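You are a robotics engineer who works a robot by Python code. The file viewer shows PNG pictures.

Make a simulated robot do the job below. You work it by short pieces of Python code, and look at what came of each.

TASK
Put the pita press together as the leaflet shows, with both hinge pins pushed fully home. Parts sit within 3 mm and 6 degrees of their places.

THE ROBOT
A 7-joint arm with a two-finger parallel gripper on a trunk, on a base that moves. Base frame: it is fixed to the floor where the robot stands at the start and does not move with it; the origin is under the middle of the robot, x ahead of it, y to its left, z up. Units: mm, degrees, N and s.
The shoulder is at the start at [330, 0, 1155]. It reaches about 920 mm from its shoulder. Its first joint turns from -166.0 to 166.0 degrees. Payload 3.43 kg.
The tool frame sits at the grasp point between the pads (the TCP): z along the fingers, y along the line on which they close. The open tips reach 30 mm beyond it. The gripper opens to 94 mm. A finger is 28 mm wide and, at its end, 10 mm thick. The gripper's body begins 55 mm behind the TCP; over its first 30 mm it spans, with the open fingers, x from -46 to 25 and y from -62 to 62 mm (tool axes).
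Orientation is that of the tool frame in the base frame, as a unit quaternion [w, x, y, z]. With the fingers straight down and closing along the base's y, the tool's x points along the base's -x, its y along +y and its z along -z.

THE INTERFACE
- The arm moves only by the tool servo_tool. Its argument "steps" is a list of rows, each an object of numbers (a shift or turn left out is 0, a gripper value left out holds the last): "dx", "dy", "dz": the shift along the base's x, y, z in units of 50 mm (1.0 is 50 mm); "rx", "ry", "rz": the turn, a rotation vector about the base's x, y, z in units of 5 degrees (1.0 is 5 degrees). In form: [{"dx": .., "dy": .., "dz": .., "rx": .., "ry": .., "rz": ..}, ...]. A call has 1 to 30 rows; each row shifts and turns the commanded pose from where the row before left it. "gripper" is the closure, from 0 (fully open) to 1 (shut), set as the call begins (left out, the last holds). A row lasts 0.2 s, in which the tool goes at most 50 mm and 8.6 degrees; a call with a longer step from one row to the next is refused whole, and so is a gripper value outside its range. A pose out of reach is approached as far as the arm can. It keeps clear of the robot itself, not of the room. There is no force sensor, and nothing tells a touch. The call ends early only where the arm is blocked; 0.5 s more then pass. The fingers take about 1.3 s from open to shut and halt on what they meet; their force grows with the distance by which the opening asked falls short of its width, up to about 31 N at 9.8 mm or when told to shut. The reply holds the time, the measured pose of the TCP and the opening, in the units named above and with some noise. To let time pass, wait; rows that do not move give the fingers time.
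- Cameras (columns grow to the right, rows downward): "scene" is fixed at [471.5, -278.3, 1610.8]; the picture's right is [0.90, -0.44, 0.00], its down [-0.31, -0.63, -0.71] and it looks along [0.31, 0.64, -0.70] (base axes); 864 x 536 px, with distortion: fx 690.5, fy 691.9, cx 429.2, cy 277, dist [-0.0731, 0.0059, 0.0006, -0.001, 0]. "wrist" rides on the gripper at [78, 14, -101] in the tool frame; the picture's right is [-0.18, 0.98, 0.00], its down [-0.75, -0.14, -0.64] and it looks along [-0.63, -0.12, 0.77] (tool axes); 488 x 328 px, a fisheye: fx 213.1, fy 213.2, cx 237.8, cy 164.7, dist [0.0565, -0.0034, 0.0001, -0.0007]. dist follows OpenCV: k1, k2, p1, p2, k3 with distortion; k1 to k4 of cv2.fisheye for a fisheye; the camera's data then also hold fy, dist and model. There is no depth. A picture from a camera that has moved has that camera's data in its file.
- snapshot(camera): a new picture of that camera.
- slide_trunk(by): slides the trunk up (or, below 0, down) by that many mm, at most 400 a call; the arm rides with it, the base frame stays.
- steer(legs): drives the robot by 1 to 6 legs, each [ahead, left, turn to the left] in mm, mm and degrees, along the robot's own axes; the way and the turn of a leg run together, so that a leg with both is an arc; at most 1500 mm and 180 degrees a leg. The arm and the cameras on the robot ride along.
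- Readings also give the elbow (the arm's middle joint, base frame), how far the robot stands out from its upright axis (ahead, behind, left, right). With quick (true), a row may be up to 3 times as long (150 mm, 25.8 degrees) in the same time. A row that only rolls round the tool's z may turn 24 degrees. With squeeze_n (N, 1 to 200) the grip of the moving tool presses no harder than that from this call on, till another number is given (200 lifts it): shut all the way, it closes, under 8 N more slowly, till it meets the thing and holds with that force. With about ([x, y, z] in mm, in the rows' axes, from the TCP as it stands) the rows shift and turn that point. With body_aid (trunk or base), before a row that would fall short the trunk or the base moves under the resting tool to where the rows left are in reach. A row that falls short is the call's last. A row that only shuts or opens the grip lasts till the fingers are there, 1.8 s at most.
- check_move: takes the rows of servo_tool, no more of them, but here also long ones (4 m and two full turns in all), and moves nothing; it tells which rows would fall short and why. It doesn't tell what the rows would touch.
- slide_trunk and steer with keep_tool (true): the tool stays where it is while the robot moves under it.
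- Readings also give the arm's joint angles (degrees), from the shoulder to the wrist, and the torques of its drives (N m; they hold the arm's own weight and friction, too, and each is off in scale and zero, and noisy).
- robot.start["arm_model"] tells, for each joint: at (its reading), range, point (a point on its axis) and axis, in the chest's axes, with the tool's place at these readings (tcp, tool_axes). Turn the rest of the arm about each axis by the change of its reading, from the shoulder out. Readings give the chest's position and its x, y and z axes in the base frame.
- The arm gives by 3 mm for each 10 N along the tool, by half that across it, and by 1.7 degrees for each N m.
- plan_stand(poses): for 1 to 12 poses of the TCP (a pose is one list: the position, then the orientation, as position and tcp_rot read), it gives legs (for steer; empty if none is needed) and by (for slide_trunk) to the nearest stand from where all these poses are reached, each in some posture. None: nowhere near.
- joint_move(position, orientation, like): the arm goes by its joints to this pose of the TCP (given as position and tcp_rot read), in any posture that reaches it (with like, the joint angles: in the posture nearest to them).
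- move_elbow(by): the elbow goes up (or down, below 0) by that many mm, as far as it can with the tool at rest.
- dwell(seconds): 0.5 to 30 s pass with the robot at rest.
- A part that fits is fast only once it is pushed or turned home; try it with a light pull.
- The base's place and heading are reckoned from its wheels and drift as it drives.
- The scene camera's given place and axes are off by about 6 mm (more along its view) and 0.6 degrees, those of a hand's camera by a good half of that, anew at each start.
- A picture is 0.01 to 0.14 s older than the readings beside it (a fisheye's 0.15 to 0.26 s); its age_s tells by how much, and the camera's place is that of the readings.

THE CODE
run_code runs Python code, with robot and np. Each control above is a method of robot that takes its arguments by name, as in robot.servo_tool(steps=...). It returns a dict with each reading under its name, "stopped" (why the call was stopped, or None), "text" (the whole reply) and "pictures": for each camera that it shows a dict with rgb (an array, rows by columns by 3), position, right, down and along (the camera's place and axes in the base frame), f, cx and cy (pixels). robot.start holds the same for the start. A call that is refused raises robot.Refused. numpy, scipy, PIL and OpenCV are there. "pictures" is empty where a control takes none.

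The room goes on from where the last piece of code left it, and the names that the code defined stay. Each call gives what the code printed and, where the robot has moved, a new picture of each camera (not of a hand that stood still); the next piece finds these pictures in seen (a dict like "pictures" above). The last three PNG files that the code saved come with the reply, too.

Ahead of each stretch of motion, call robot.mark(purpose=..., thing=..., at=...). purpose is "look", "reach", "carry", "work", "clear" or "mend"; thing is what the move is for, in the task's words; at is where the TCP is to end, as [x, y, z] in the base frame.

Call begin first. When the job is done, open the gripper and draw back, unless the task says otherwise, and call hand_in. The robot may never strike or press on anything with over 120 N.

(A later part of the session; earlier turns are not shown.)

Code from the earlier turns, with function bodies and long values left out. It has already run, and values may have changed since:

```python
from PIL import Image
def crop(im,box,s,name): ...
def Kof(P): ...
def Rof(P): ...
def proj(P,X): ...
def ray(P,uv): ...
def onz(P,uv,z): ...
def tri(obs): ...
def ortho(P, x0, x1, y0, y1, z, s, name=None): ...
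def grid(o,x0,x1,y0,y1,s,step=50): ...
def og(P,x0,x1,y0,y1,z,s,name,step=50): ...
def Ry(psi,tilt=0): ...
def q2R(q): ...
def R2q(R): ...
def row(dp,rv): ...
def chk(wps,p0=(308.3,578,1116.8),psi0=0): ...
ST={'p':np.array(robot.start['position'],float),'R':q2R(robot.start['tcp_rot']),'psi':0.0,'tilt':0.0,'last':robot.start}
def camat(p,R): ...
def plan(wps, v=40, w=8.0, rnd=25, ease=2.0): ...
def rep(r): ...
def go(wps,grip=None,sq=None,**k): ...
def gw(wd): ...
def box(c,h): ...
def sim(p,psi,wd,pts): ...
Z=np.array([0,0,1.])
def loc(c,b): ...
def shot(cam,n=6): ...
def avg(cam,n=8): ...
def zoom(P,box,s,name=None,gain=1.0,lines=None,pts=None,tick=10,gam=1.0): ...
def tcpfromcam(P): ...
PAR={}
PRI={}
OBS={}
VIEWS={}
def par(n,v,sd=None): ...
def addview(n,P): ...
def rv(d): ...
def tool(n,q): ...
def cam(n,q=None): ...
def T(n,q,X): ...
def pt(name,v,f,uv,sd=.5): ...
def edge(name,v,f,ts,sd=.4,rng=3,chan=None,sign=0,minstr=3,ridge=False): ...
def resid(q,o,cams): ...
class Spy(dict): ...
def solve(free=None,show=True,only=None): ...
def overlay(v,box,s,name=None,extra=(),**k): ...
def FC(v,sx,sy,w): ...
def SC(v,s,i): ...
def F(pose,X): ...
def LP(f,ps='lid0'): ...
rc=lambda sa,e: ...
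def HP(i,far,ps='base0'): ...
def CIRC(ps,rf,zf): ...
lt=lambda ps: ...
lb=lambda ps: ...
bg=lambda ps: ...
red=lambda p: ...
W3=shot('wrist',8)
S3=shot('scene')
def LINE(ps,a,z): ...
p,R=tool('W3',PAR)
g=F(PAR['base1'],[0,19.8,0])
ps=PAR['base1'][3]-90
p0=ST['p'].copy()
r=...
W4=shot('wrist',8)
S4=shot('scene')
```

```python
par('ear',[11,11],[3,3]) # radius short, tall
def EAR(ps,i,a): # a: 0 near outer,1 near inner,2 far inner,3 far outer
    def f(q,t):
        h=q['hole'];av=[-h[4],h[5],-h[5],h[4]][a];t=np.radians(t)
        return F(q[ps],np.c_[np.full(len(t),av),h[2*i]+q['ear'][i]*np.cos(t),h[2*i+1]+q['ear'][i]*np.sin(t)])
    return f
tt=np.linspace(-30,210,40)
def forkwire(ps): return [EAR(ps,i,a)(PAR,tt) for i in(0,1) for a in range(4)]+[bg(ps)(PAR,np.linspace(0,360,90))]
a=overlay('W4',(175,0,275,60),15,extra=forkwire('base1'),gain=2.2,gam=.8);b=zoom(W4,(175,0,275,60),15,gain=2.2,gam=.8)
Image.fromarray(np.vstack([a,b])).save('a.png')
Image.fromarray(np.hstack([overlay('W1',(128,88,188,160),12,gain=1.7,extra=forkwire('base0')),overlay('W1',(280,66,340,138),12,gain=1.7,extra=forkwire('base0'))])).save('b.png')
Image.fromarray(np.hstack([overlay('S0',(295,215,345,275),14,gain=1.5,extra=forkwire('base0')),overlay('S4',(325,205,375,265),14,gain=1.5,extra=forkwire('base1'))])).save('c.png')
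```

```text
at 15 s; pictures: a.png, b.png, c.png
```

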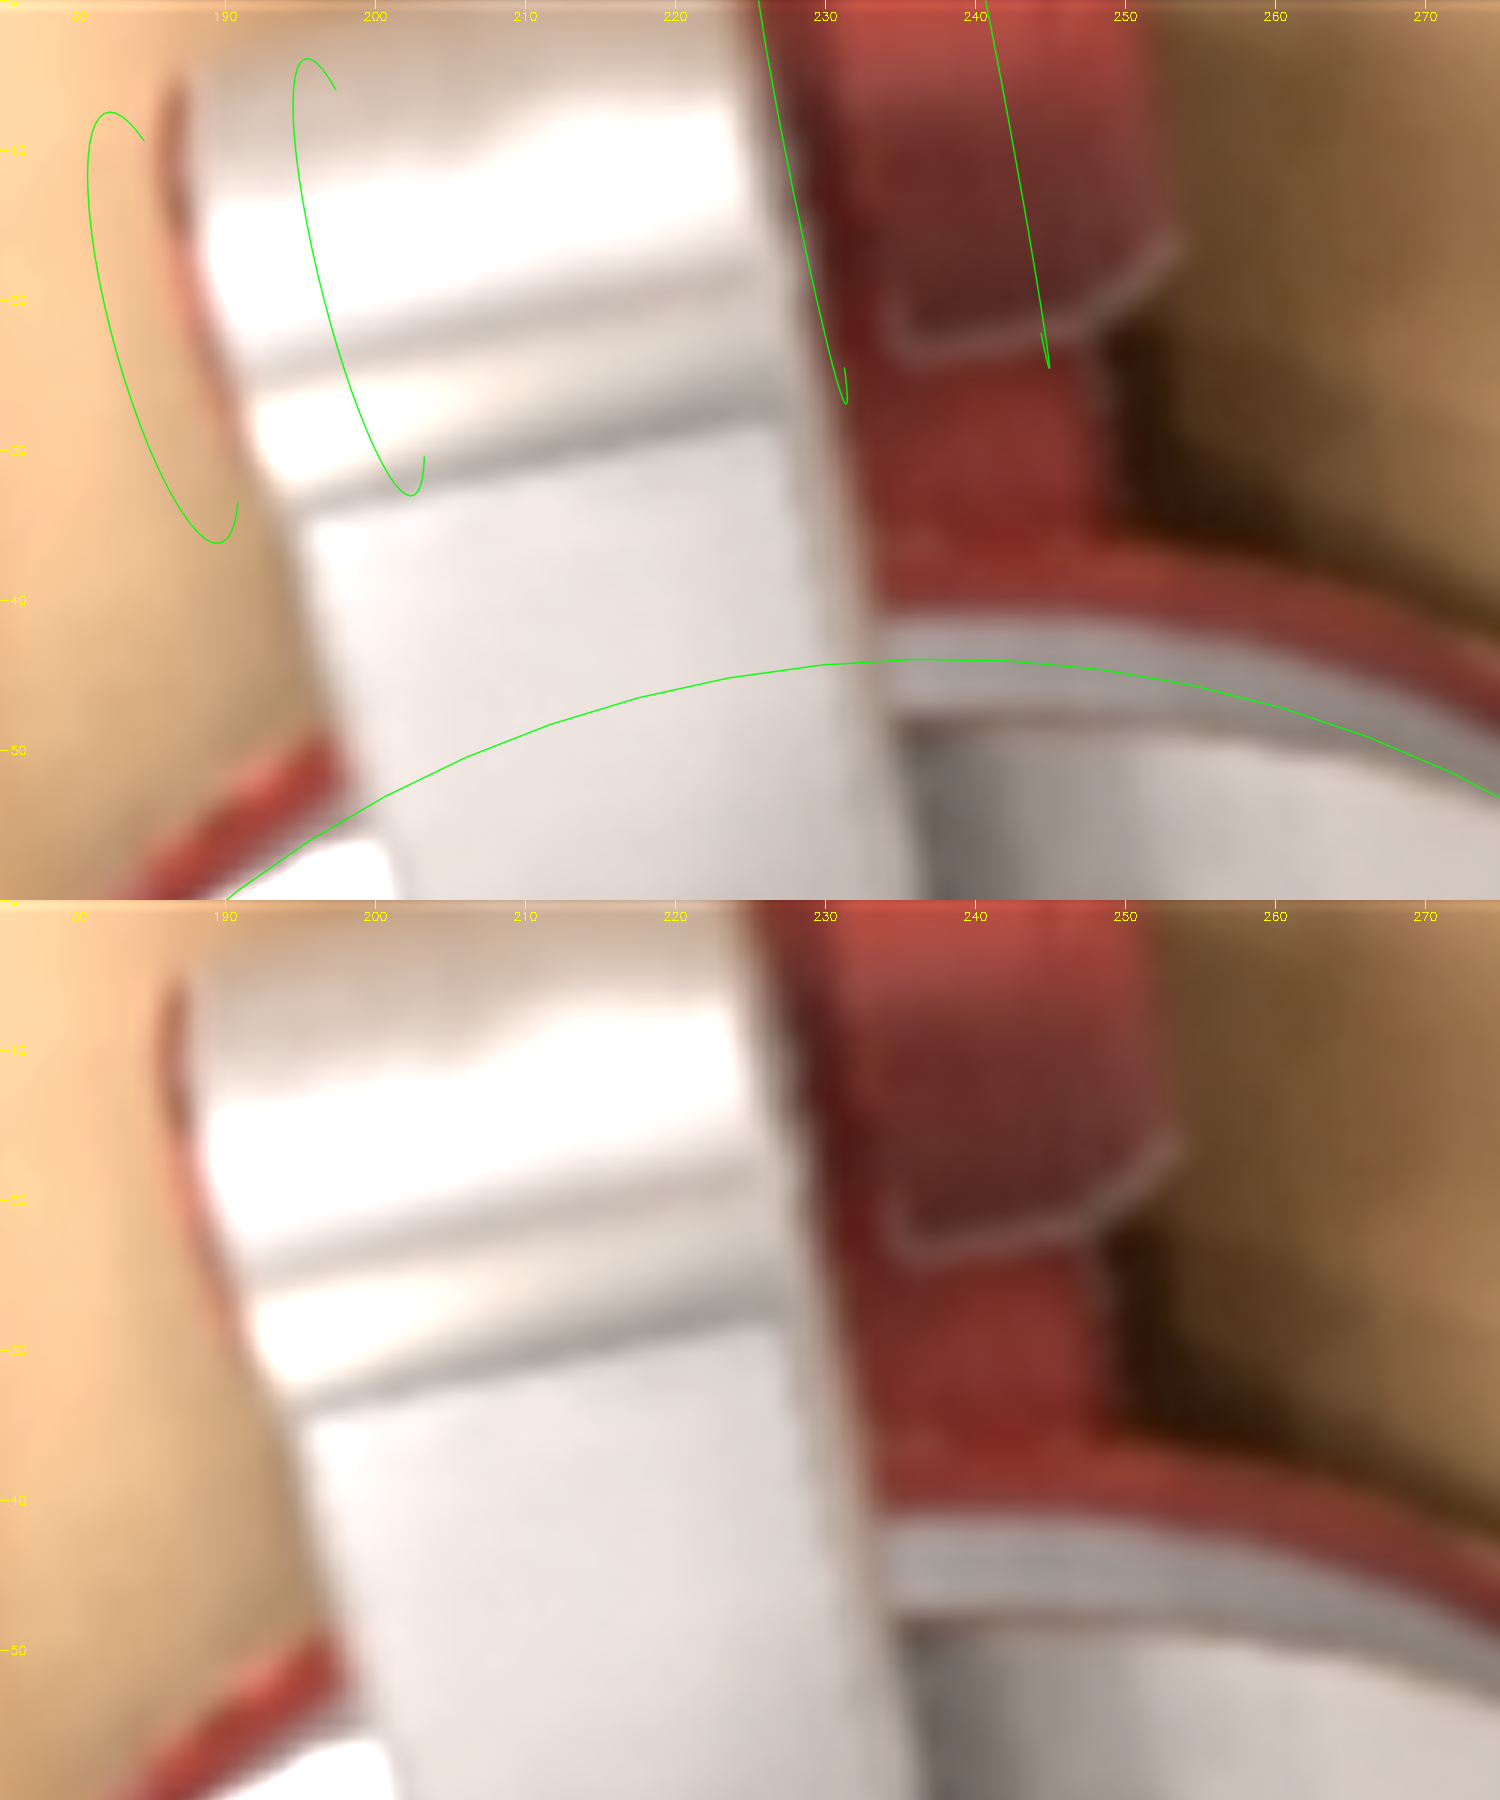

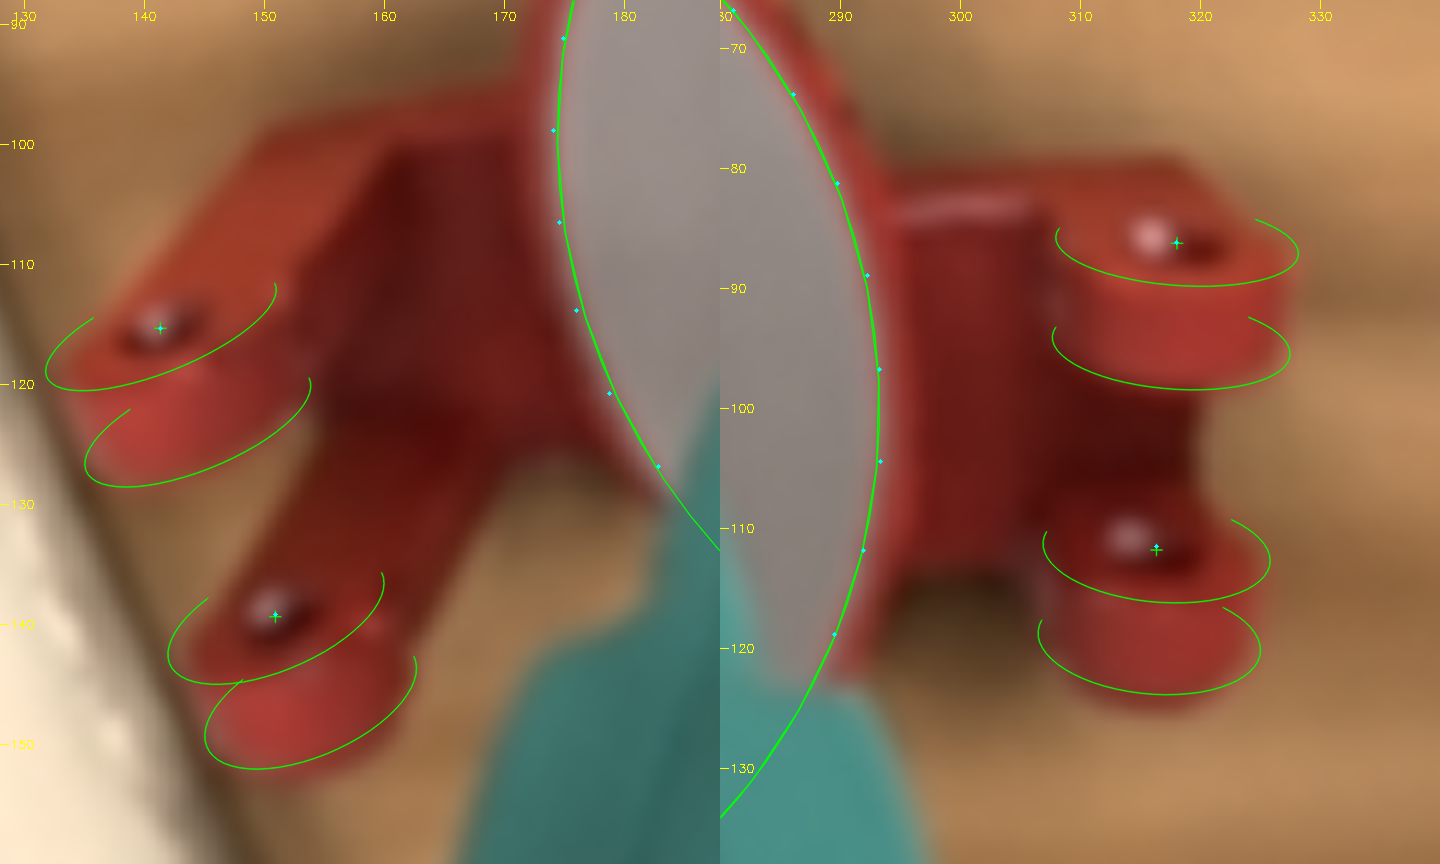

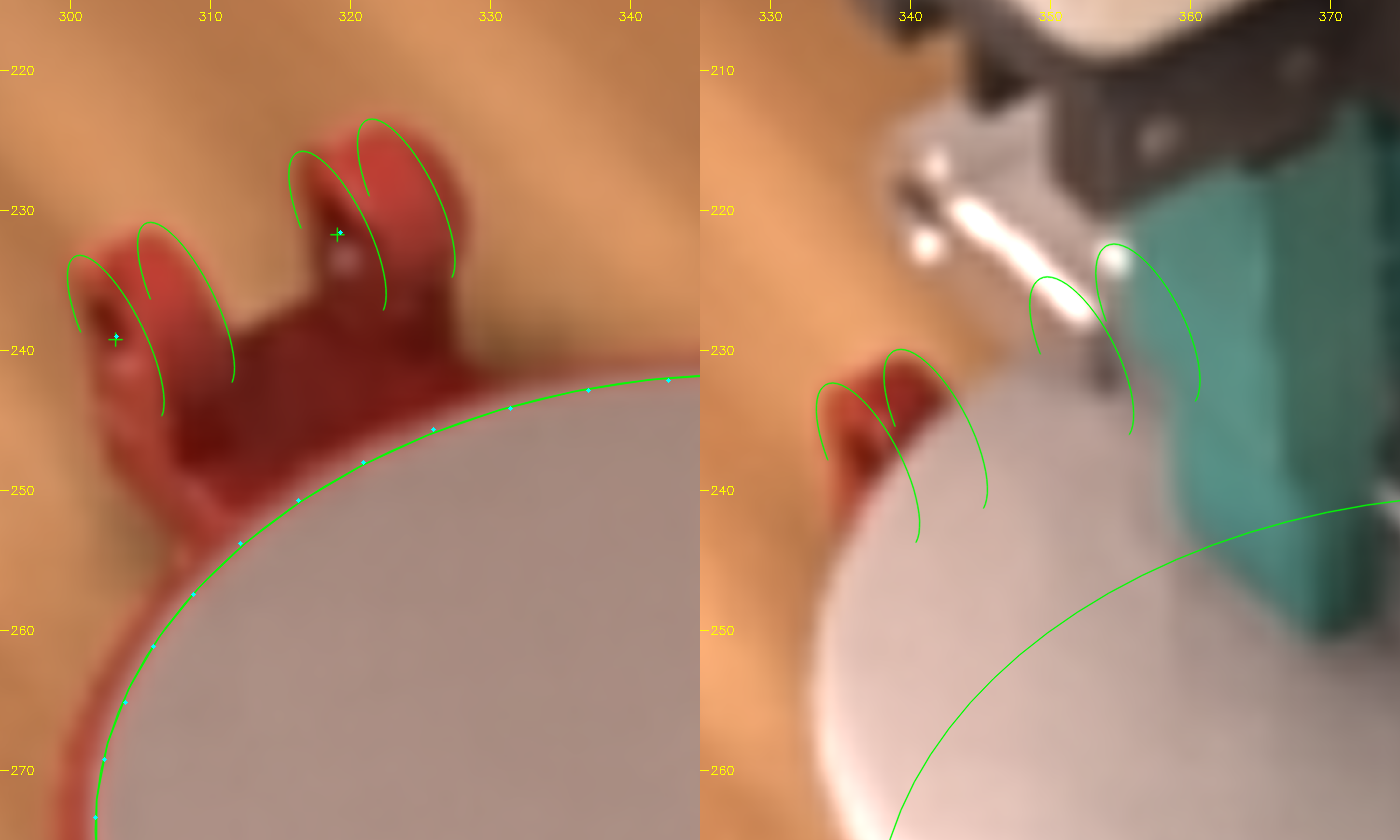

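```python
for n in list(PRI):
    if n.startswith('v_'): PRI[n]=(np.zeros(6),np.array([1,1,.7,.15,.15,.15]))
def addview(n,P):
    VIEWS[n]=P
    if P['model']=='fisheye':
        P['T']=tcpfromcam(P);par('v_'+n,np.zeros(6),[1,1,.7,.15,.15,.15])
par('boss',[23.5]);PAR['ear'][:]=10.2
def EAR(ps,i,a):
    def f(q,t):
        h=q['hole'];av=[-h[4],h[5],-h[5],q['boss'][0]][a];t=np.radians(t)
        return F(q[ps],np.c_[np.full(len(t),av),h[2*i]+q['ear'][0]*np.cos(t),h[2*i+1]+q['ear'][0]*np.sin(t)])
    return f
def EARL(ps,i,far,ang): # generator line of the ear at angle ang
    def f(q,t):
        h=q['hole'];a0,a1=((-h[4],h[5]),(-h[5],q['boss'][0]))[far];r=np.radians(ang)
        return F(q[ps],np.c_[a0+(a1-a0)*t,np.full(len(t),h[2*i]+q['ear'][0]*np.cos(r)),np.full(len(t),h[2*i+1]+q['ear'][0]*np.sin(r))])
    return f
def tang(v,ps,i):
    c=F([0,0,0,-PAR[ps][3]],cam(v)['position']-PAR[ps][:3])-[0,PAR['hole'][2*i],PAR['hole'][2*i+1]]
    a=np.degrees(np.arctan2(c[2],c[1]));d=np.degrees(np.arccos(10/np.hypot(c[1],c[2])));return a-d,a+d
chroma=lambda p:200*(p[:,0]-p[:,1])/(p[:,0]+p[:,1]+10)
par('lid2',np.r_[PAR['base1'][:2],862,PAR['base1'][3]+180])
PAR['v_W4'][:3]=[-3,-2,0]
def intool(v,ps):
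    def f(q):
        p,R=tool(v,q);return np.r_[(q[ps][:3]-p)@R,((q[ps][3]-np.degrees(np.arctan2(-R[1,0],-R[0,0])))+180)%360-180]
    return f
OBS['hold']=('x',None,lambda q:intool('W4','lid2')(q)-intool('W3','lid1')(q),None,.25)
solve(free=['lid2'],show=False)
for rg in (3,1.5):
    n=[edge('ld4a','W4',lt('lid2'),np.r_[-70:30:5],rng=rg),edge('ld4b','W4',lt('lid2'),np.r_[155:262:5],rng=rg),
      edge('ls4a','S4',lt('lid2'),np.r_[-10:50:6,140:215:6],rng=rg),
      edge('bd4','W4',bg('base1'),np.r_[52:82:3],rng=rg,chan=red,sign=-1,sd=.3),edge('bds4','S4',bg('base1'),np.r_[150:245:6],rng=rg,chan=red,sign=-1,sd=.3),
      edge('e4n','W4',EAR('base1',0,0),np.r_[50:140:12],rng=rg,chan=chroma,minstr=2),edge('e4f','W4',EAR('base1',0,2),np.r_[85:130:10],rng=rg,chan=lambda p:p[:,0],minstr=2),
      edge('e4b','W4',EAR('base1',0,3),np.r_[85:130:10],rng=rg,chan=chroma,minstr=2)]
    for i in(0,1):
        n+=[edge('e1n%d'%i,'W1',EAR('base0',i,1),np.r_[60:130:12] if i else np.r_[50:130:12],rng=min(rg,2),chan=chroma if i else (lambda p:p[:,0]),minstr=2,sd=.6),edge('e1f%d'%i,'W1',EAR('base0',i,3),np.r_[30:160:15],rng=min(rg,2),chan=chroma,minstr=2)]
        for far in(0,1):
            n+=[edge('e1l%d%d'%(i,far),'W1',EARL('base0',i,far,tang('W1','base0',i)[i]),[.25,.5,.75],rng=min(rg,2),chan=chroma,minstr=2)]
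            n+=[edge('e0l%d%d'%(i,far),'S0',EARL('base0',i,far,tang('S0','base0',i)[0]),[.25,.5,.75],rng=min(rg,2),chan=chroma,minstr=2)]
    n+=[edge('e4l','S4',EARL('base1',0,0,tang('S4','base1',0)[0]),[.25,.5,.75],rng=2,chan=chroma,minstr=2)]
    print(n)
    pt('r4a','W4',LP(rc(1,0),'lid2'),(209.3,82),.7);pt('r4b','W4',LP(rc(-1,0),'lid2'),(232,78),.7)
    pt('nk40','W4',LP(lambda q:[-q['eye'][0],q['neck'][0],q['neck'][1]],'lid2'),(238.5,75))
    pt('r4c','S4',LP(rc(1,1),'lid2'),(401.2,263.3));pt('r4d','S4',LP(rc(-1,1),'lid2'),(407,259.5),.8)
    pt('eh4','S4',LP(lambda q:[q['eye'][0],q['eye'][1],q['eye'][2]],'lid2'),(340.7,220.2))
    solve(show=rg<2)
def rel(a,b,X): return F([0,0,0,-PAR[b][3]],F(PAR[a],X)-PAR[b][:3])
print('eye in base',rel('lid2','base1',[0,PAR['eye'][1],PAR['eye'][2]]),'centre',rel('lid2','base1',[0,0,-PAR['lidd'][1]]),PAR['lid2'][3]-180-PAR['base1'][3])
overlay('W4',(175,0,290,90),12,'a.png',extra=forkwire('base1'),gain=2.2,gam=.8)
Image.fromarray(np.hstack([overlay('W1',(128,88,188,160),12,gain=1.7),overlay('W1',(280,66,340,138),12,gain=1.7)])).save('b.png')
overlay('S4',(325,205,440,325),10,'c.png',gain=1.4)
```

```text
[20, 22, 23, 10, 16, 8, 5, 5, 5, 9, 3, 3, 3, 3, 6, 9, 3, 3, 3, 3, 3]
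[20, 22, 23, 10, 16, 8, 5, 5, 5, 9, 3, 3, 3, 3, 6, 9, 3, 3, 3, 3, 3]
wm [-2.59  2.24 -1.66  0.33 -0.2  -0.12] +- [0.63 0.3  0.97 0.09 0.13 0.14]
sm [ 7.44  3.74  4.03  0.35 -0.59  0.14] +- [2.53 1.79 3.4  0.09 0.14 0.12]
v_W0 [ 0.  0.  0. -0. -0.  0.] +- [1.   1.   0.7  0.15 0.15 0.15]
v_W1 [ 0.52  1.09 -0.63  0.09  0.15  0.  ] +- [0.71 0.73 0.5  0.11 0.12 0.12]
v_W2 [-0.04  0.49 -0.03  0.03  0.09 -0.07] +- [0.64 0.68 0.45 0.12 0.13 0.14]
fing [13.31 30.01  0.54] +- [0.27 0.49 0.27]
screw [ 23.91 -63.3   21.34  38.88] +- [0.6  0.92 0.26 0.41]
led [ 25.58   6.54 -88.06] +- [0.71 0.26 0.95]
lid0 [881.76 255.3  807.75  16.46] +- [0.64 0.69 0.96 0.23]
lidd [74.79  6.06] +- [0.25 0.45]
rib [  6.56  21.34 -61.68  60.98] +- [0.13 0.41 0.28 0.42]
eye [  9.89 -95.59   5.17  11.  ] +- [  0.21   0.6    0.73 100.  ]
neck [-60.01  13.14] +- [0.38 0.99]
base0 [718.51 496.34 820.1   11.67] +- [0.69 0.68 0.91 0.19]
hole [ 95.33  11.37 -95.2   35.03  20.18  -9.82] +- [0.44 0.5  0.35 0.43 0.21 0.15]
based [69.85] +- [0.22]
v_W3 [ 0.57 -0.71  0.16 -0.08 -0.03 -0.08] +- [0.66 0.69 0.48 0.13 0.13 0.14]
lid1 [882.66 255.51 807.76  16.13] +- [0.65 0.7  0.96 0.24]
base1 [772.   474.41 820.1   12.38] +- [0.61 0.62 0.91 0.23]
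v_W4 [-1.22 -0.75  0.55 -0.21  0.11  0.09] +- [0.65 0.73 0.51 0.13 0.12 0.14]
ear [ 9.57 11.  ] +- [0.23 3.  ]
boss [23.27] +- [0.19]
lid2 [771.72 470.8  862.04 193.13] +- [0.62 0.63 0.92 0.25]
f1 0.2; f2 0.2; f3 0.5; f4 0.2; f5 0.1; f6 0.6; f7 0.2; f8 0.1; f9 0.1; sw0 0.3; sw1 0.0; sw2 0.1; sw3 0.2; ss0 0.1; ss1 0.2; ss2 0.2; led0 0.1; led1 0.6; led2 0.3; riba 0.3; ribb 0.3; ribc 0.2; ribd 0.7; ribe 0.1; ribf 0.4; ribg 0.1; ribh 0.3; ribi 0.3; ribj 0.5; eh0 0.2; eh1 0.4; nk0 0.3; nk1 0.3; nk2 0.6; h0sn 0.2; h1sn 0.1; h0sf 0.6; h1sf 0.5; h0tn 0.2; h1tn 0.5; h0tf 0.5; h1tf 0.6; hsym 0.1; ld2a 0.8; ld2b 0.5; ld2c 0.1; ld0a 0.2; ld0b 0.3; ld1a 0.2; ld1b 0.3; bd0 0.2; bd1 0.2; lz 0.0; ld3a 0.3; ld3b 0.6; ls3a 1.0; ls3b 0.4; r3a 0.7; r3b 0.2; r3e 0.5; r3g 0.3; nk30 0.2; nk31 0.3; eh3 0.5; led3 0.2; bz 0.0; bd2 0.5; h2tn 0.6; h2tf 1.0; hold 0.1; ld4a 0.4; ld4b 0.3; ls4a 0.4; bd4 0.1; bds4 0.1; e4n 0.3; e4f 0.5; e4b 0.5; e1n0 0.6; e1f0 0.6; e1l00 0.3; e0l00 0.2; e1l01 0.1; e0l01 0.2; e1n1 0.3; e1f1 0.5; e1l10 0.1; e0l10 0.6; e1l11 0.1; e0l11 0.2; e4l 0.1; r4a 0.2; r4b 0.3; nk40 0.1; r4c 0.9; r4d 0.6; eh4 0.6
eye in base [-2.3  92.12 47.11] centre [-1.05 -3.46 35.88] 0.7485305115911771
at 15 s; pictures: a.png, b.png, c.png
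```

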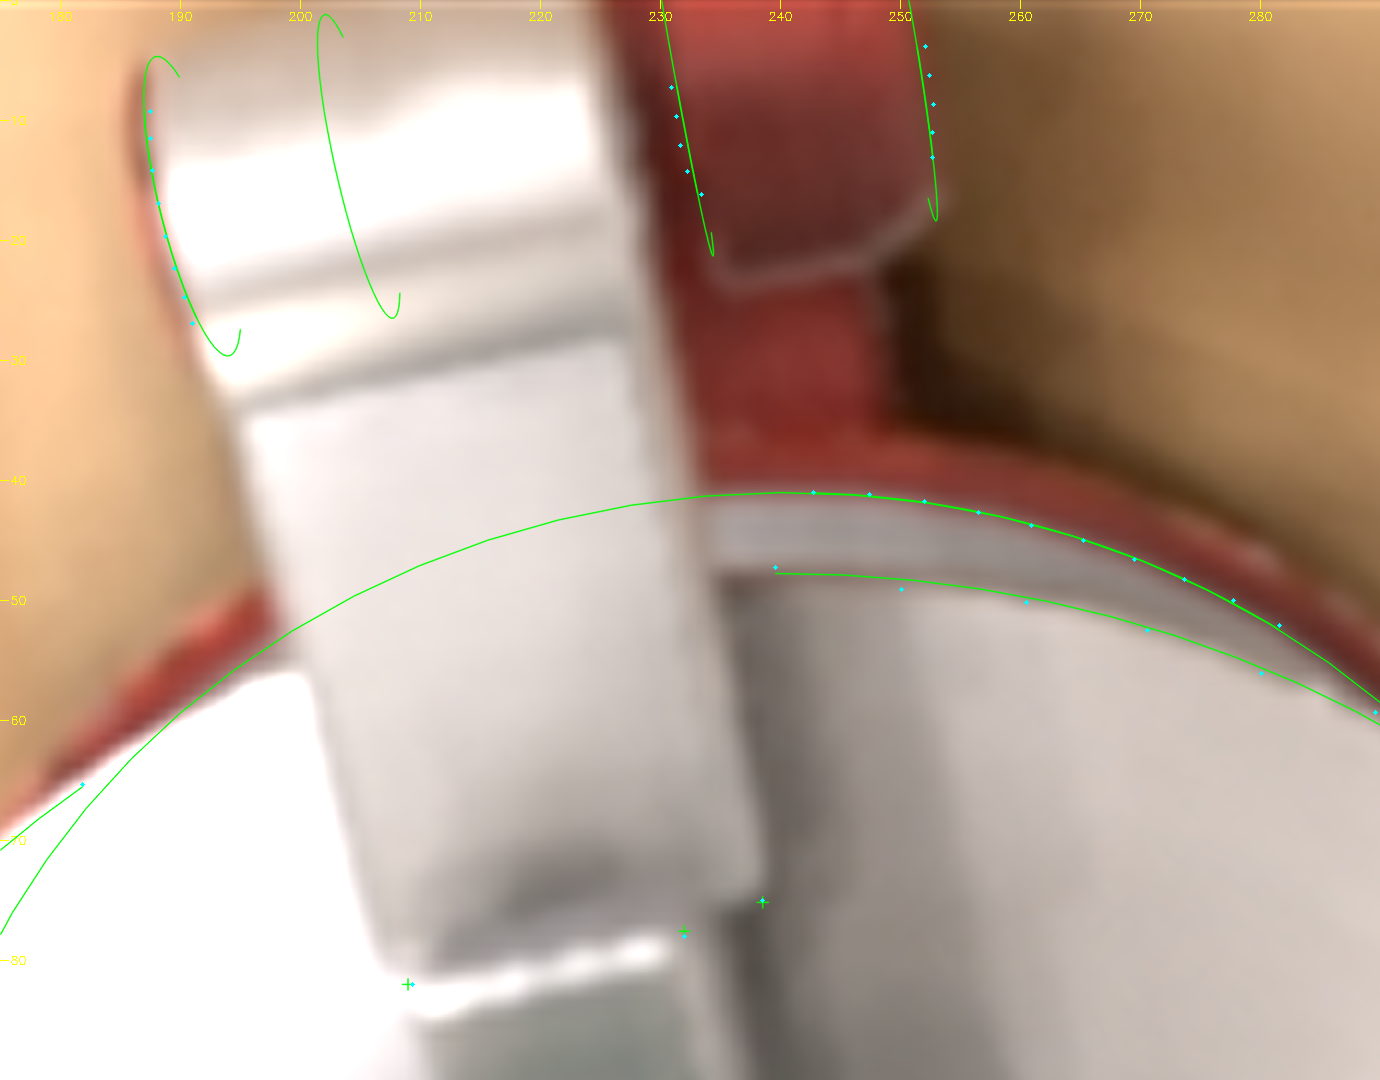

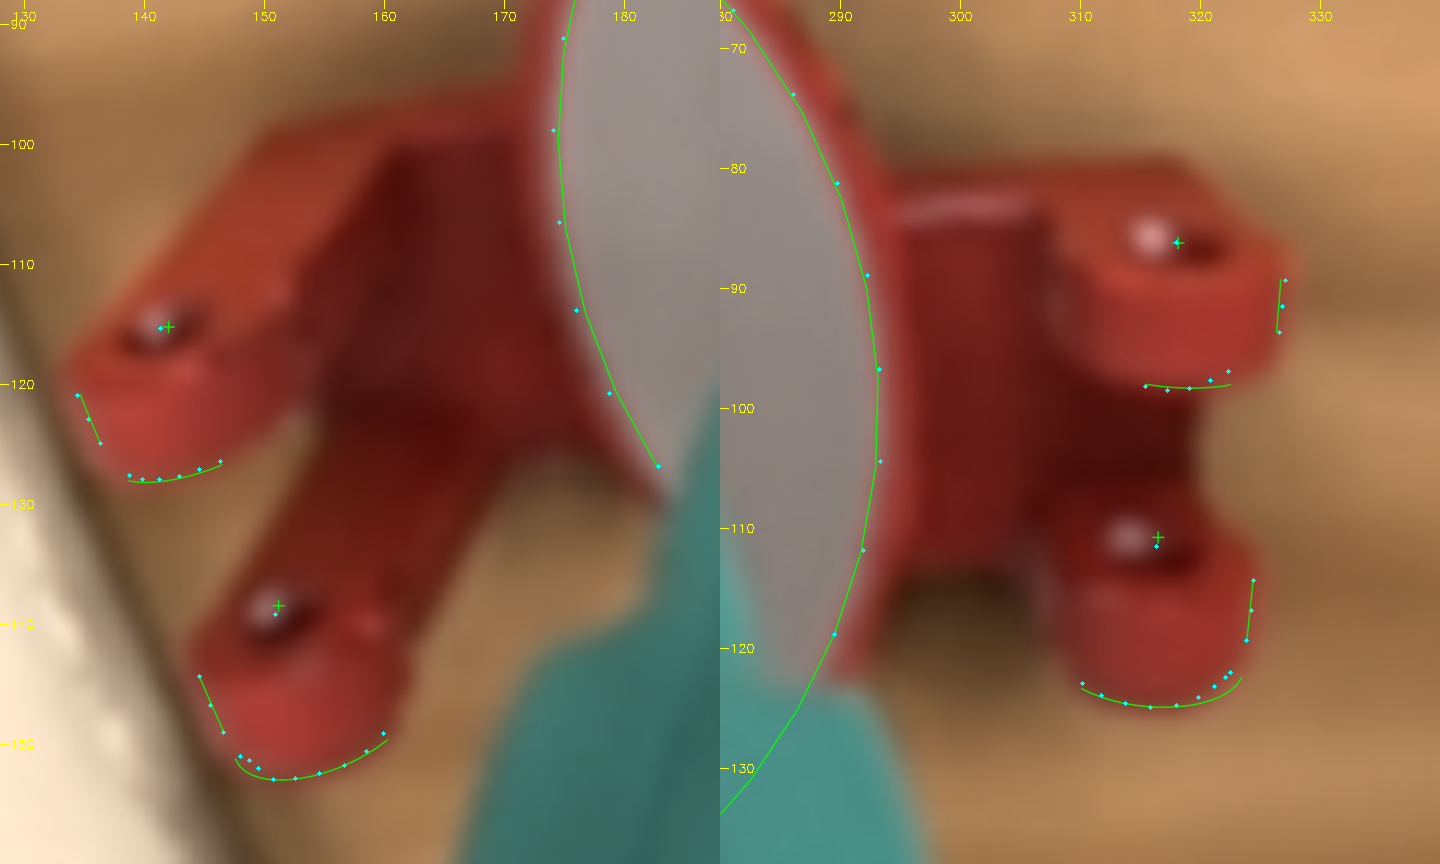

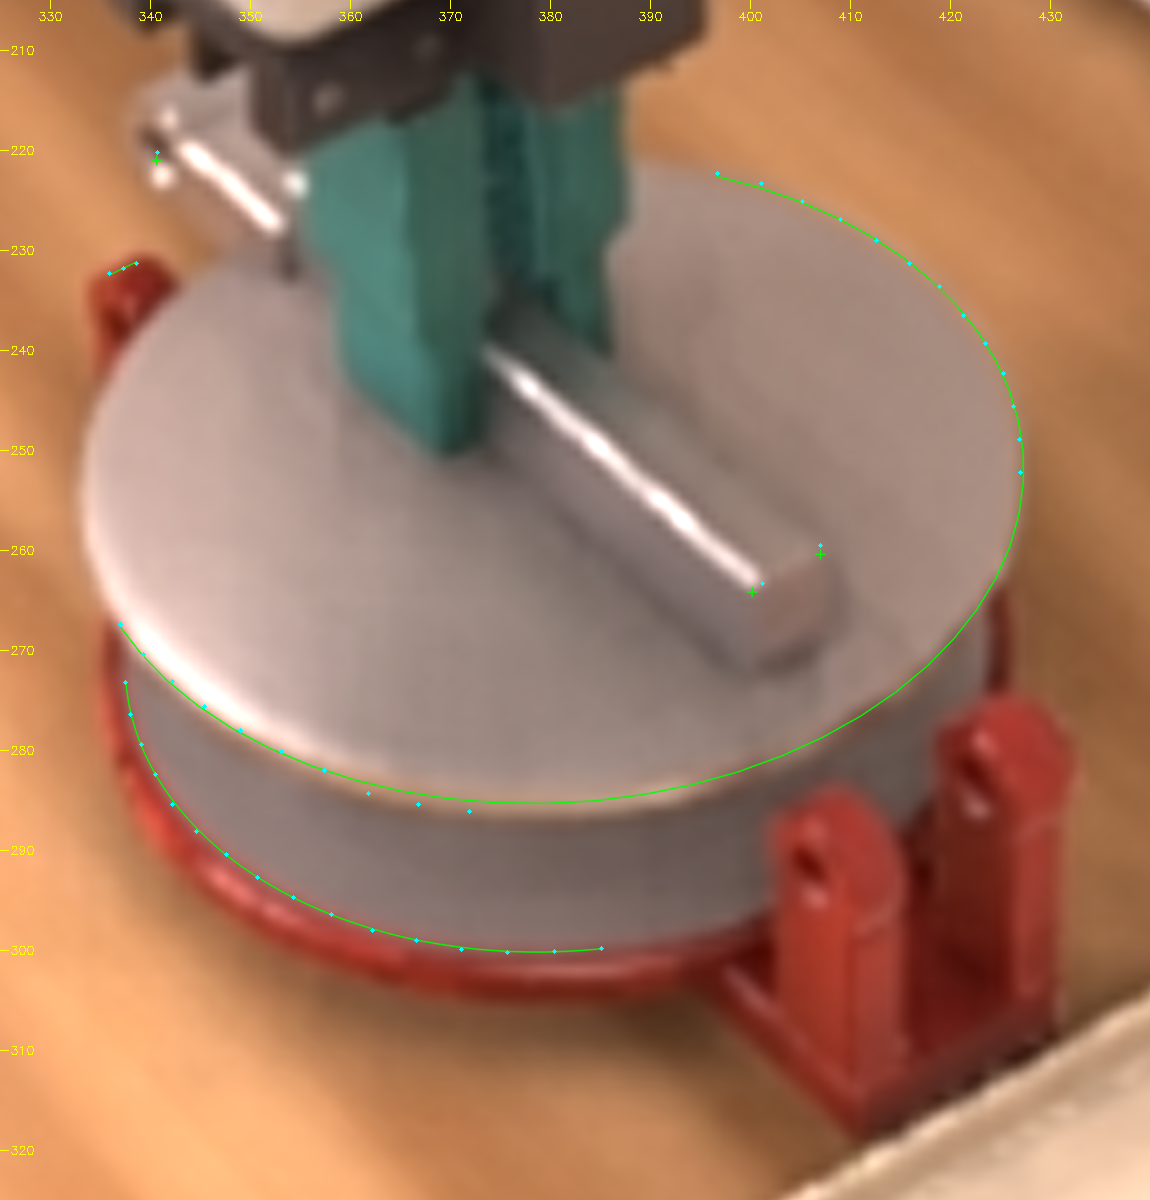

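```python
def manual(name,v,f,uv,trange,sd=.4):
    P=cam(v);ts=np.linspace(*trange,400);a=proj(P,f(PAR,ts));uv=np.array(uv,float)
    OBS[name]=('c',v,f,(np.array([ts[np.argmin(np.linalg.norm(a-u,axis=1))] for u in uv]),uv),sd)
img=W4['f32']
for y in (10,14,18,22): print(y,np.round(chroma(img[y,181:190]),0),np.round(img[y,181:190,1]))
for y in (4,10,16,28,32): print(y,np.round(img[y,226:237,0]),np.round(chroma(img[y,245:256]),0))
manual('e4n','W4',EAR('base1',0,0),[(185.6,9),(185.8,13),(186.4,17),(187.6,21),(189,25)],(20,170))
print(edge('tg4','W4',LINE('base1',lambda q:q['hole'][4],lambda q:-8),np.r_[77:84:1.5],rng=3,chan=lambda p:p[:,0]))
o=OBS['e4f'];OBS['e4f']=o[:4]+(1.,)
for k in ('ls4a',):
    o=OBS[k];ts,uv=o[3];m=ts<180;OBS[k]=o[:3]+((ts[m],uv[m]),o[4])
solve(show=False)
for k in('hole','boss','eye','base1','lid2','v_W4'):print(k,PAR[k])
print('eye in base',rel('lid2','base1',[0,PAR['eye'][1],PAR['eye'][2]]),'centre',rel('lid2','base1',[0,0,-PAR['lidd'][1]]),PAR['lid2'][3]-180-PAR['base1'][3])
ex=[F(PAR['lid2'],np.c_[np.full(40,s*PAR['eye'][0]),PAR['eye'][1]+10*np.cos(np.radians(tt)),PAR['eye'][2]+10*np.sin(np.radians(tt))]) for s in(-1,1)]+[LINE('lid2',lambda q,s=s:s*q['eye'][0],lambda q:q['neck'][1])(PAR,np.linspace(-90,-60,10)) for s in(-1,1)]
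overlay('W4',(175,0,290,90),12,'a.png',extra=forkwire('base1')+ex,gain=1.5,gam=.8)
```

```text
10 [26. 26. 27. 29. 35. 44. 37. 20. 13.] [87. 86. 85. 82. 70. 50. 55. 77. 87.]
14 [26. 26. 26. 27. 31. 40. 42. 21. 10.] [ 88.  85.  84.  82.  75.  56.  45.  74. 105.]
18 [26. 26. 26. 27. 31. 38. 45. 35. 16.] [ 89.  86.  84.  82.  78.  71.  60.  71. 107.]
22 [25. 25. 25. 26. 27. 31. 37. 42. 31.] [90. 88. 84. 81. 78. 75. 68. 57. 66.]
4 [54. 43. 40. 42. 47. 56. 64. 66. 67. 66. 66.] [87. 87. 90. 88. 85. 79. 72. 61. 48. 41. 38.]
10 [68. 53. 39. 30. 28. 33. 39. 43. 42. 41. 40.] [73. 75. 76. 73. 70. 66. 63. 58. 50. 44. 40.]
16 [91. 74. 59. 43. 30. 27. 28. 30. 33. 35. 36.] [73. 69. 67. 67. 68. 63. 55. 46. 41. 40. 40.]
28 [73. 72. 74. 71. 62. 49. 40. 40. 41. 41. 42.] [87. 88. 83. 74. 65. 63. 55. 51. 47. 41. 41.]
32 [97. 91. 80. 76. 72. 64. 52. 45. 44. 46. 48.] [92. 89. 89. 85. 75. 68. 61. 51. 49. 47. 47.]
5
hole [ 95.33  11.65 -95.32  34.89  20.42 -10.28]
boss [23.37]
eye [  9.88 -95.83   5.21  11.  ]
base1 [771.95 474.44 820.65  12.37]
lid2 [772.05 470.86 861.66 193.18]
v_W4 [-1.   -0.83 -0.16 -0.24  0.06  0.1 ]
eye in base [-2.03 92.31 46.21] centre [-0.67 -3.51 34.68] 0.8103443447237151
at 15 s; pictures: a.png
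```

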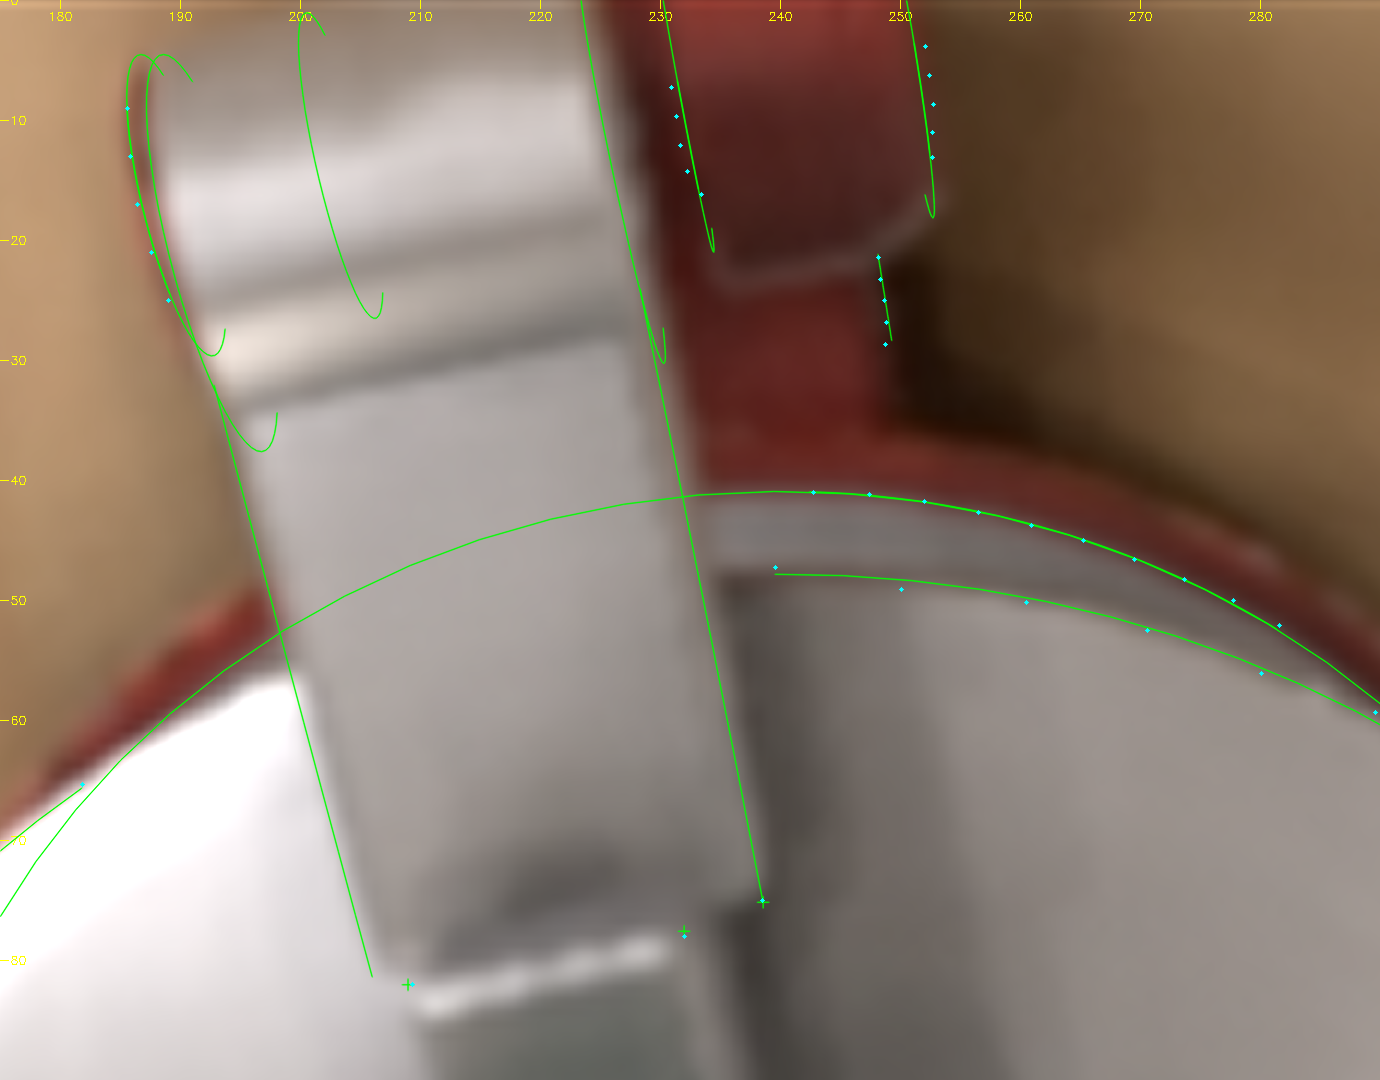

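```python
def bdir(ps): a=np.radians(PAR[ps][3]);return np.array([np.cos(a),np.sin(a),0]),np.array([-np.sin(a),np.cos(a),0])
U,V=bdir('base1')
g=ST['p']+.95*U+3.3*V-13*Z
r=go([(*g,ST['psi']-.65)],v=12,ease=1)
W5=shot('wrist',8);S5=shot('scene');addview('W5',W5);addview('S5',S5)
print(W5['T'][0]-W4['T'][0],W5['cmd'][0]-W4['cmd'][0])
par('lid3',PAR['lid2']+np.r_[g-W4['cmd'][0],-.65]);PAR['v_W5'][:]=PAR['v_W4']
OBS['hold5']=('x',None,lambda q:intool('W5','lid3')(q)-intool('W4','lid2')(q),None,.05)
solve(free=['lid3'],show=False)
def eyewire(ps): return [F(PAR[ps],np.c_[np.full(40,s*PAR['eye'][0]),PAR['eye'][1]+10*np.cos(np.radians(tt)),PAR['eye'][2]+10*np.sin(np.radians(tt))]) for s in(-1,1)]+[LINE(ps,lambda q,s=s:s*q['eye'][0],lambda q:q['neck'][1])(PAR,np.linspace(-90,-60,10)) for s in(-1,1)]
Image.fromarray(np.vstack([overlay('W5',(165,0,290,70),12,extra=forkwire('base1'),gain=1.7,gam=.8),zoom(W5,(165,0,290,70),12,gain=1.7,gam=.8)])).save('a.png')
```

```text
t 16.4 stop None pos [767.4, 495.7, 883.1] err [ 0.56 -0.62  0.1 ] roterr [0.23 0.11 0.37] w 13.7
  q [-72.0, 77.9, 70.8, 40.9, -67.4, -93.0, 111.1] tq [-1.38, 24.77, -12.31, 1.06, -1.2, 0.23, 0.42] elbow [476.8, 339.3, 1085.5] chest [329.9, 1.1, 1151.5] [0.4, 3.2, -0.3]
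[ -0.89   3.1  -11.81] [  0.22   3.43 -13.  ]
at 16 s; pictures: scene, wrist, a.png
```

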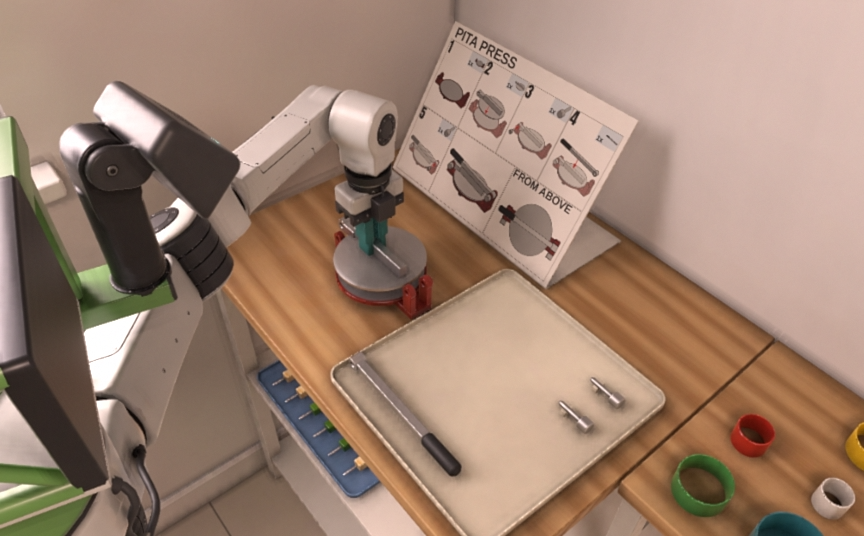

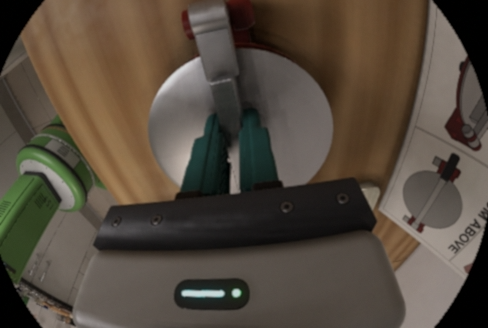

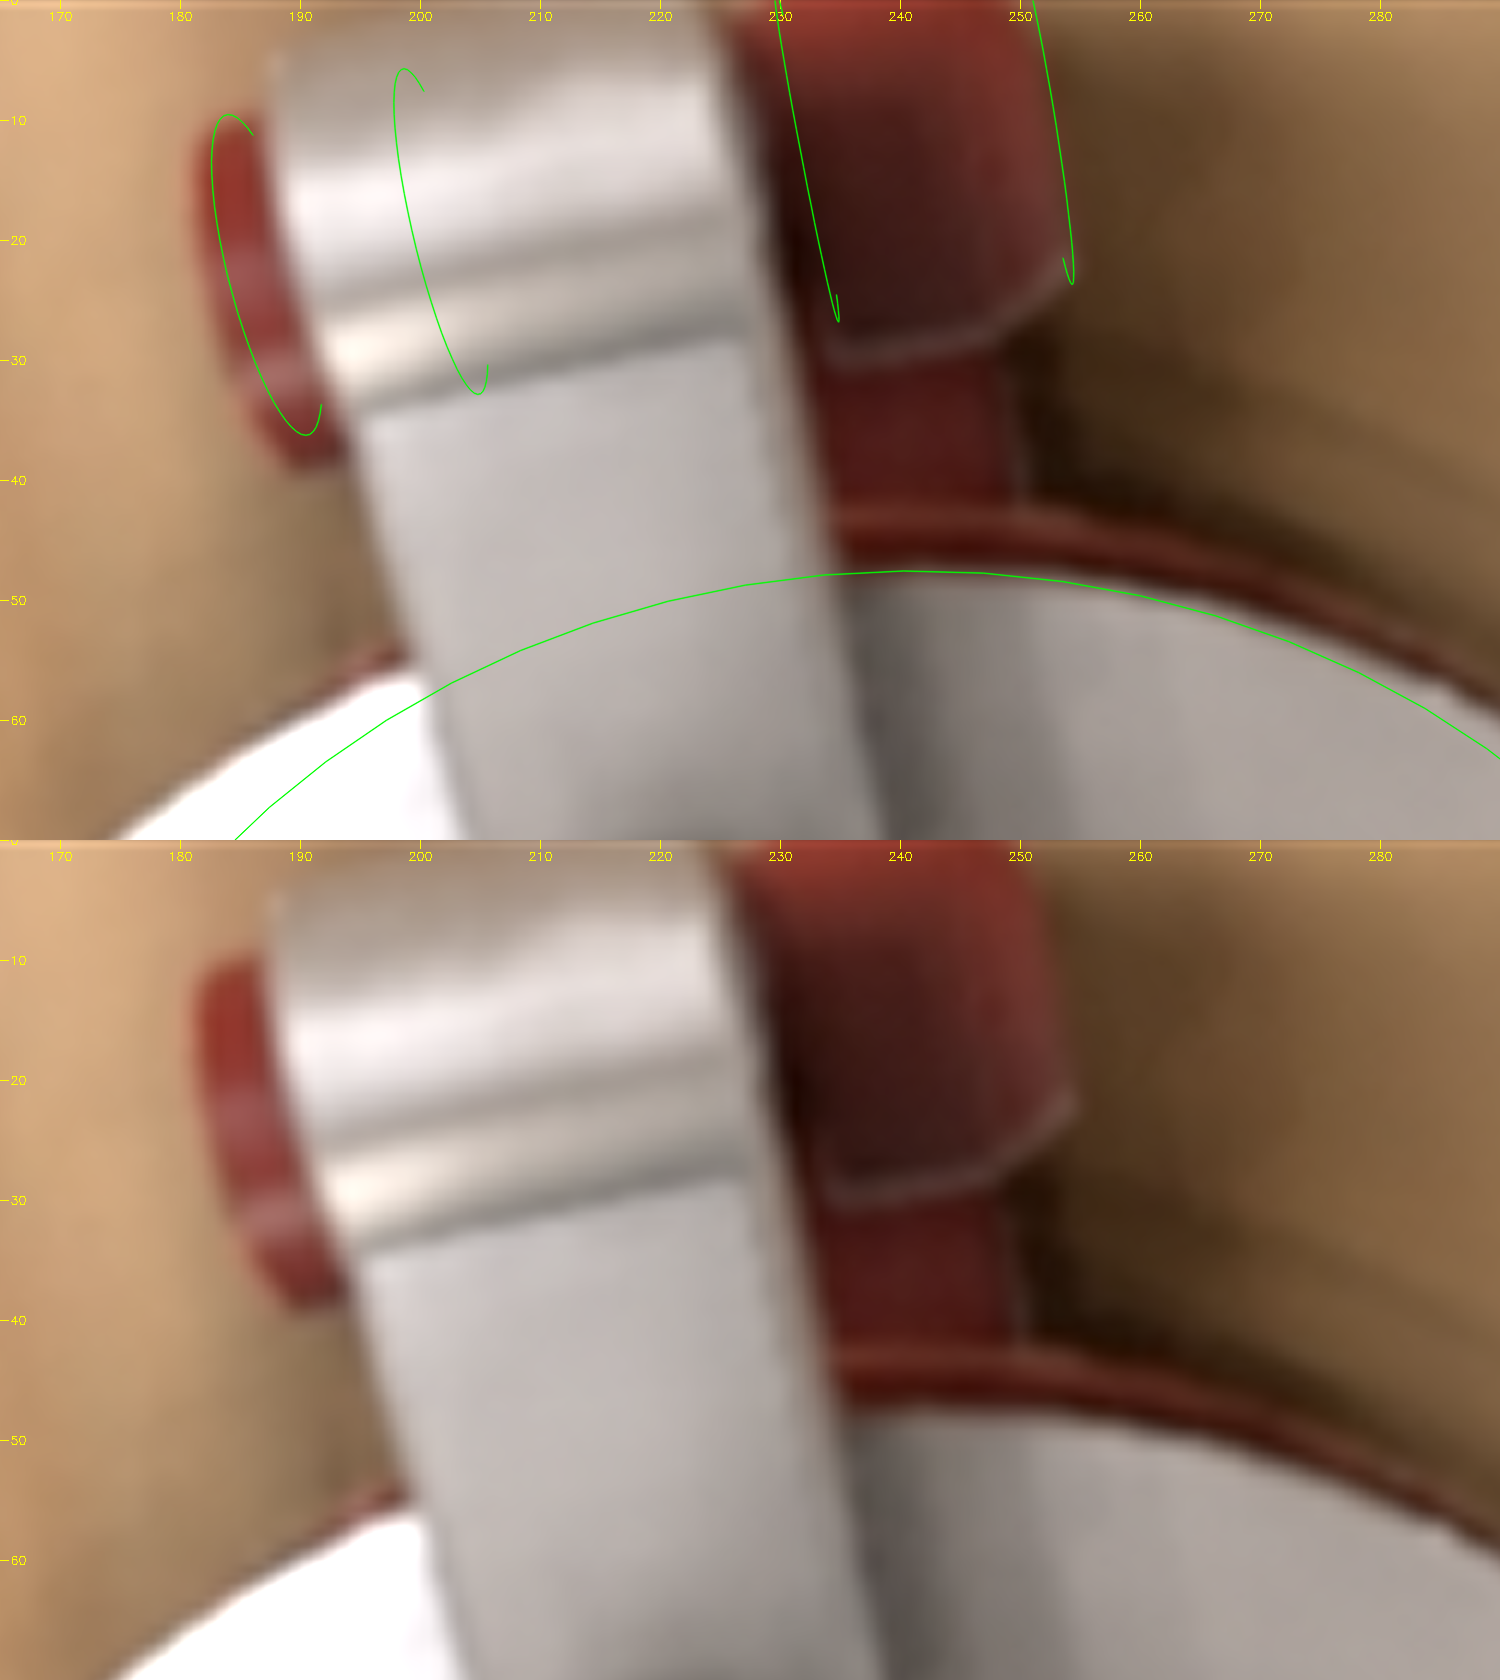

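```python
def EYE(ps,s): return lambda q,t:F(q[ps],np.c_[np.full(len(t),s*q['eye'][0]),q['eye'][1]+10*np.cos(np.radians(t)),q['eye'][2]+10*np.sin(np.radians(t))])
par('rim',[74.5,-1.5],[1,1])
br=lambda ps:CIRC(ps,lambda q:q['rim'][0],lambda q:q['rim'][1])
G=lambda p:p[:,1];Rd=lambda p:p[:,0]
for rg in (2,1.5):
    n=[edge('ld5a','W5',lt('lid3'),np.r_[-70:30:5],rng=rg),edge('ld5b','W5',lt('lid3'),np.r_[155:262:5],rng=rg),
      edge('ls5a','S5',lt('lid3'),np.r_[-10:50:6,140:180:6],rng=rg),
      edge('e5n','W5',EAR('base1',0,0),np.r_[40:165:12],rng=rg,chan=chroma,minstr=2),
      edge('e5b','W5',EAR('base1',0,3),np.r_[85:130:10],rng=rg,chan=chroma,minstr=2),
      edge('tg5','W5',LINE('base1',lambda q:q['hole'][4],lambda q:-8),np.r_[77:84:1.5],rng=rg,chan=chroma,minstr=2),
      edge('e5t','W5',EARL('base1',0,0,0),[.12,.22],rng=rg,chan=chroma,minstr=2),
      edge('br5','W5',br('base1'),np.r_[50:75:4],rng=rg,chan=chroma,minstr=2),edge('br4','W4',br('base1'),np.r_[45:72:4,112:125:4],rng=rg,chan=chroma,minstr=2),
      edge('br1','W1',br('base0'),np.r_[115:250:10],rng=rg,chan=chroma,minstr=2),
      edge('ey5a','W5',EYE('lid3',1),np.r_[40:120:12],rng=rg,chan=G),edge('nk5a','W5',LINE('lid3',lambda q:q['eye'][0],lambda q:q['neck'][1]),np.r_[-86:-76:2],rng=rg),
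      edge('nk5b','W5',LINE('lid3',lambda q:-q['eye'][0],lambda q:q['neck'][1]-5),np.r_[-100:-62:4],rng=rg,chan=G)]
    print(n);solve(show=False)
for k in('hole','boss','eye','base1','lid3','v_W4','v_W5','rim','ear'):print(k,PAR[k])
print('eye in base',rel('lid3','base1',[0,PAR['eye'][1],PAR['eye'][2]]),'centre',rel('lid3','base1',[0,0,-PAR['lidd'][1]]),PAR['lid3'][3]-180-PAR['base1'][3])
overlay('W5',(165,0,290,90),12,'a.png',extra=forkwire('base1')+eyewire('lid3'),gain=1.5,gam=.8)
```

```text
[19, 22, 17, 9, 5, 1, 1, 7, 11, 14, 7, 5, 10]
[19, 22, 17, 11, 5, 4, 2, 6, 10, 14, 7, 5, 10]
hole [ 94.28  12.81 -95.47  34.45  20.34 -10.33]
boss [23.56]
eye [  9.98 -95.46   5.66  11.  ]
base1 [772.05 474.76 820.33  12.48]
lid3 [771.67 473.85 849.35 192.69]
v_W4 [-1.07 -0.21  0.37 -0.16  0.1   0.09]
v_W5 [-0.31 -0.95 -0.15 -0.18 -0.06  0.01]
rim [73.69 -1.8 ]
ear [ 9.67 11.  ]
eye in base [-0.93 94.65 34.68] centre [-0.57 -0.81 22.8 ] 0.2152928759177648
at 16 s; pictures: a.png
```

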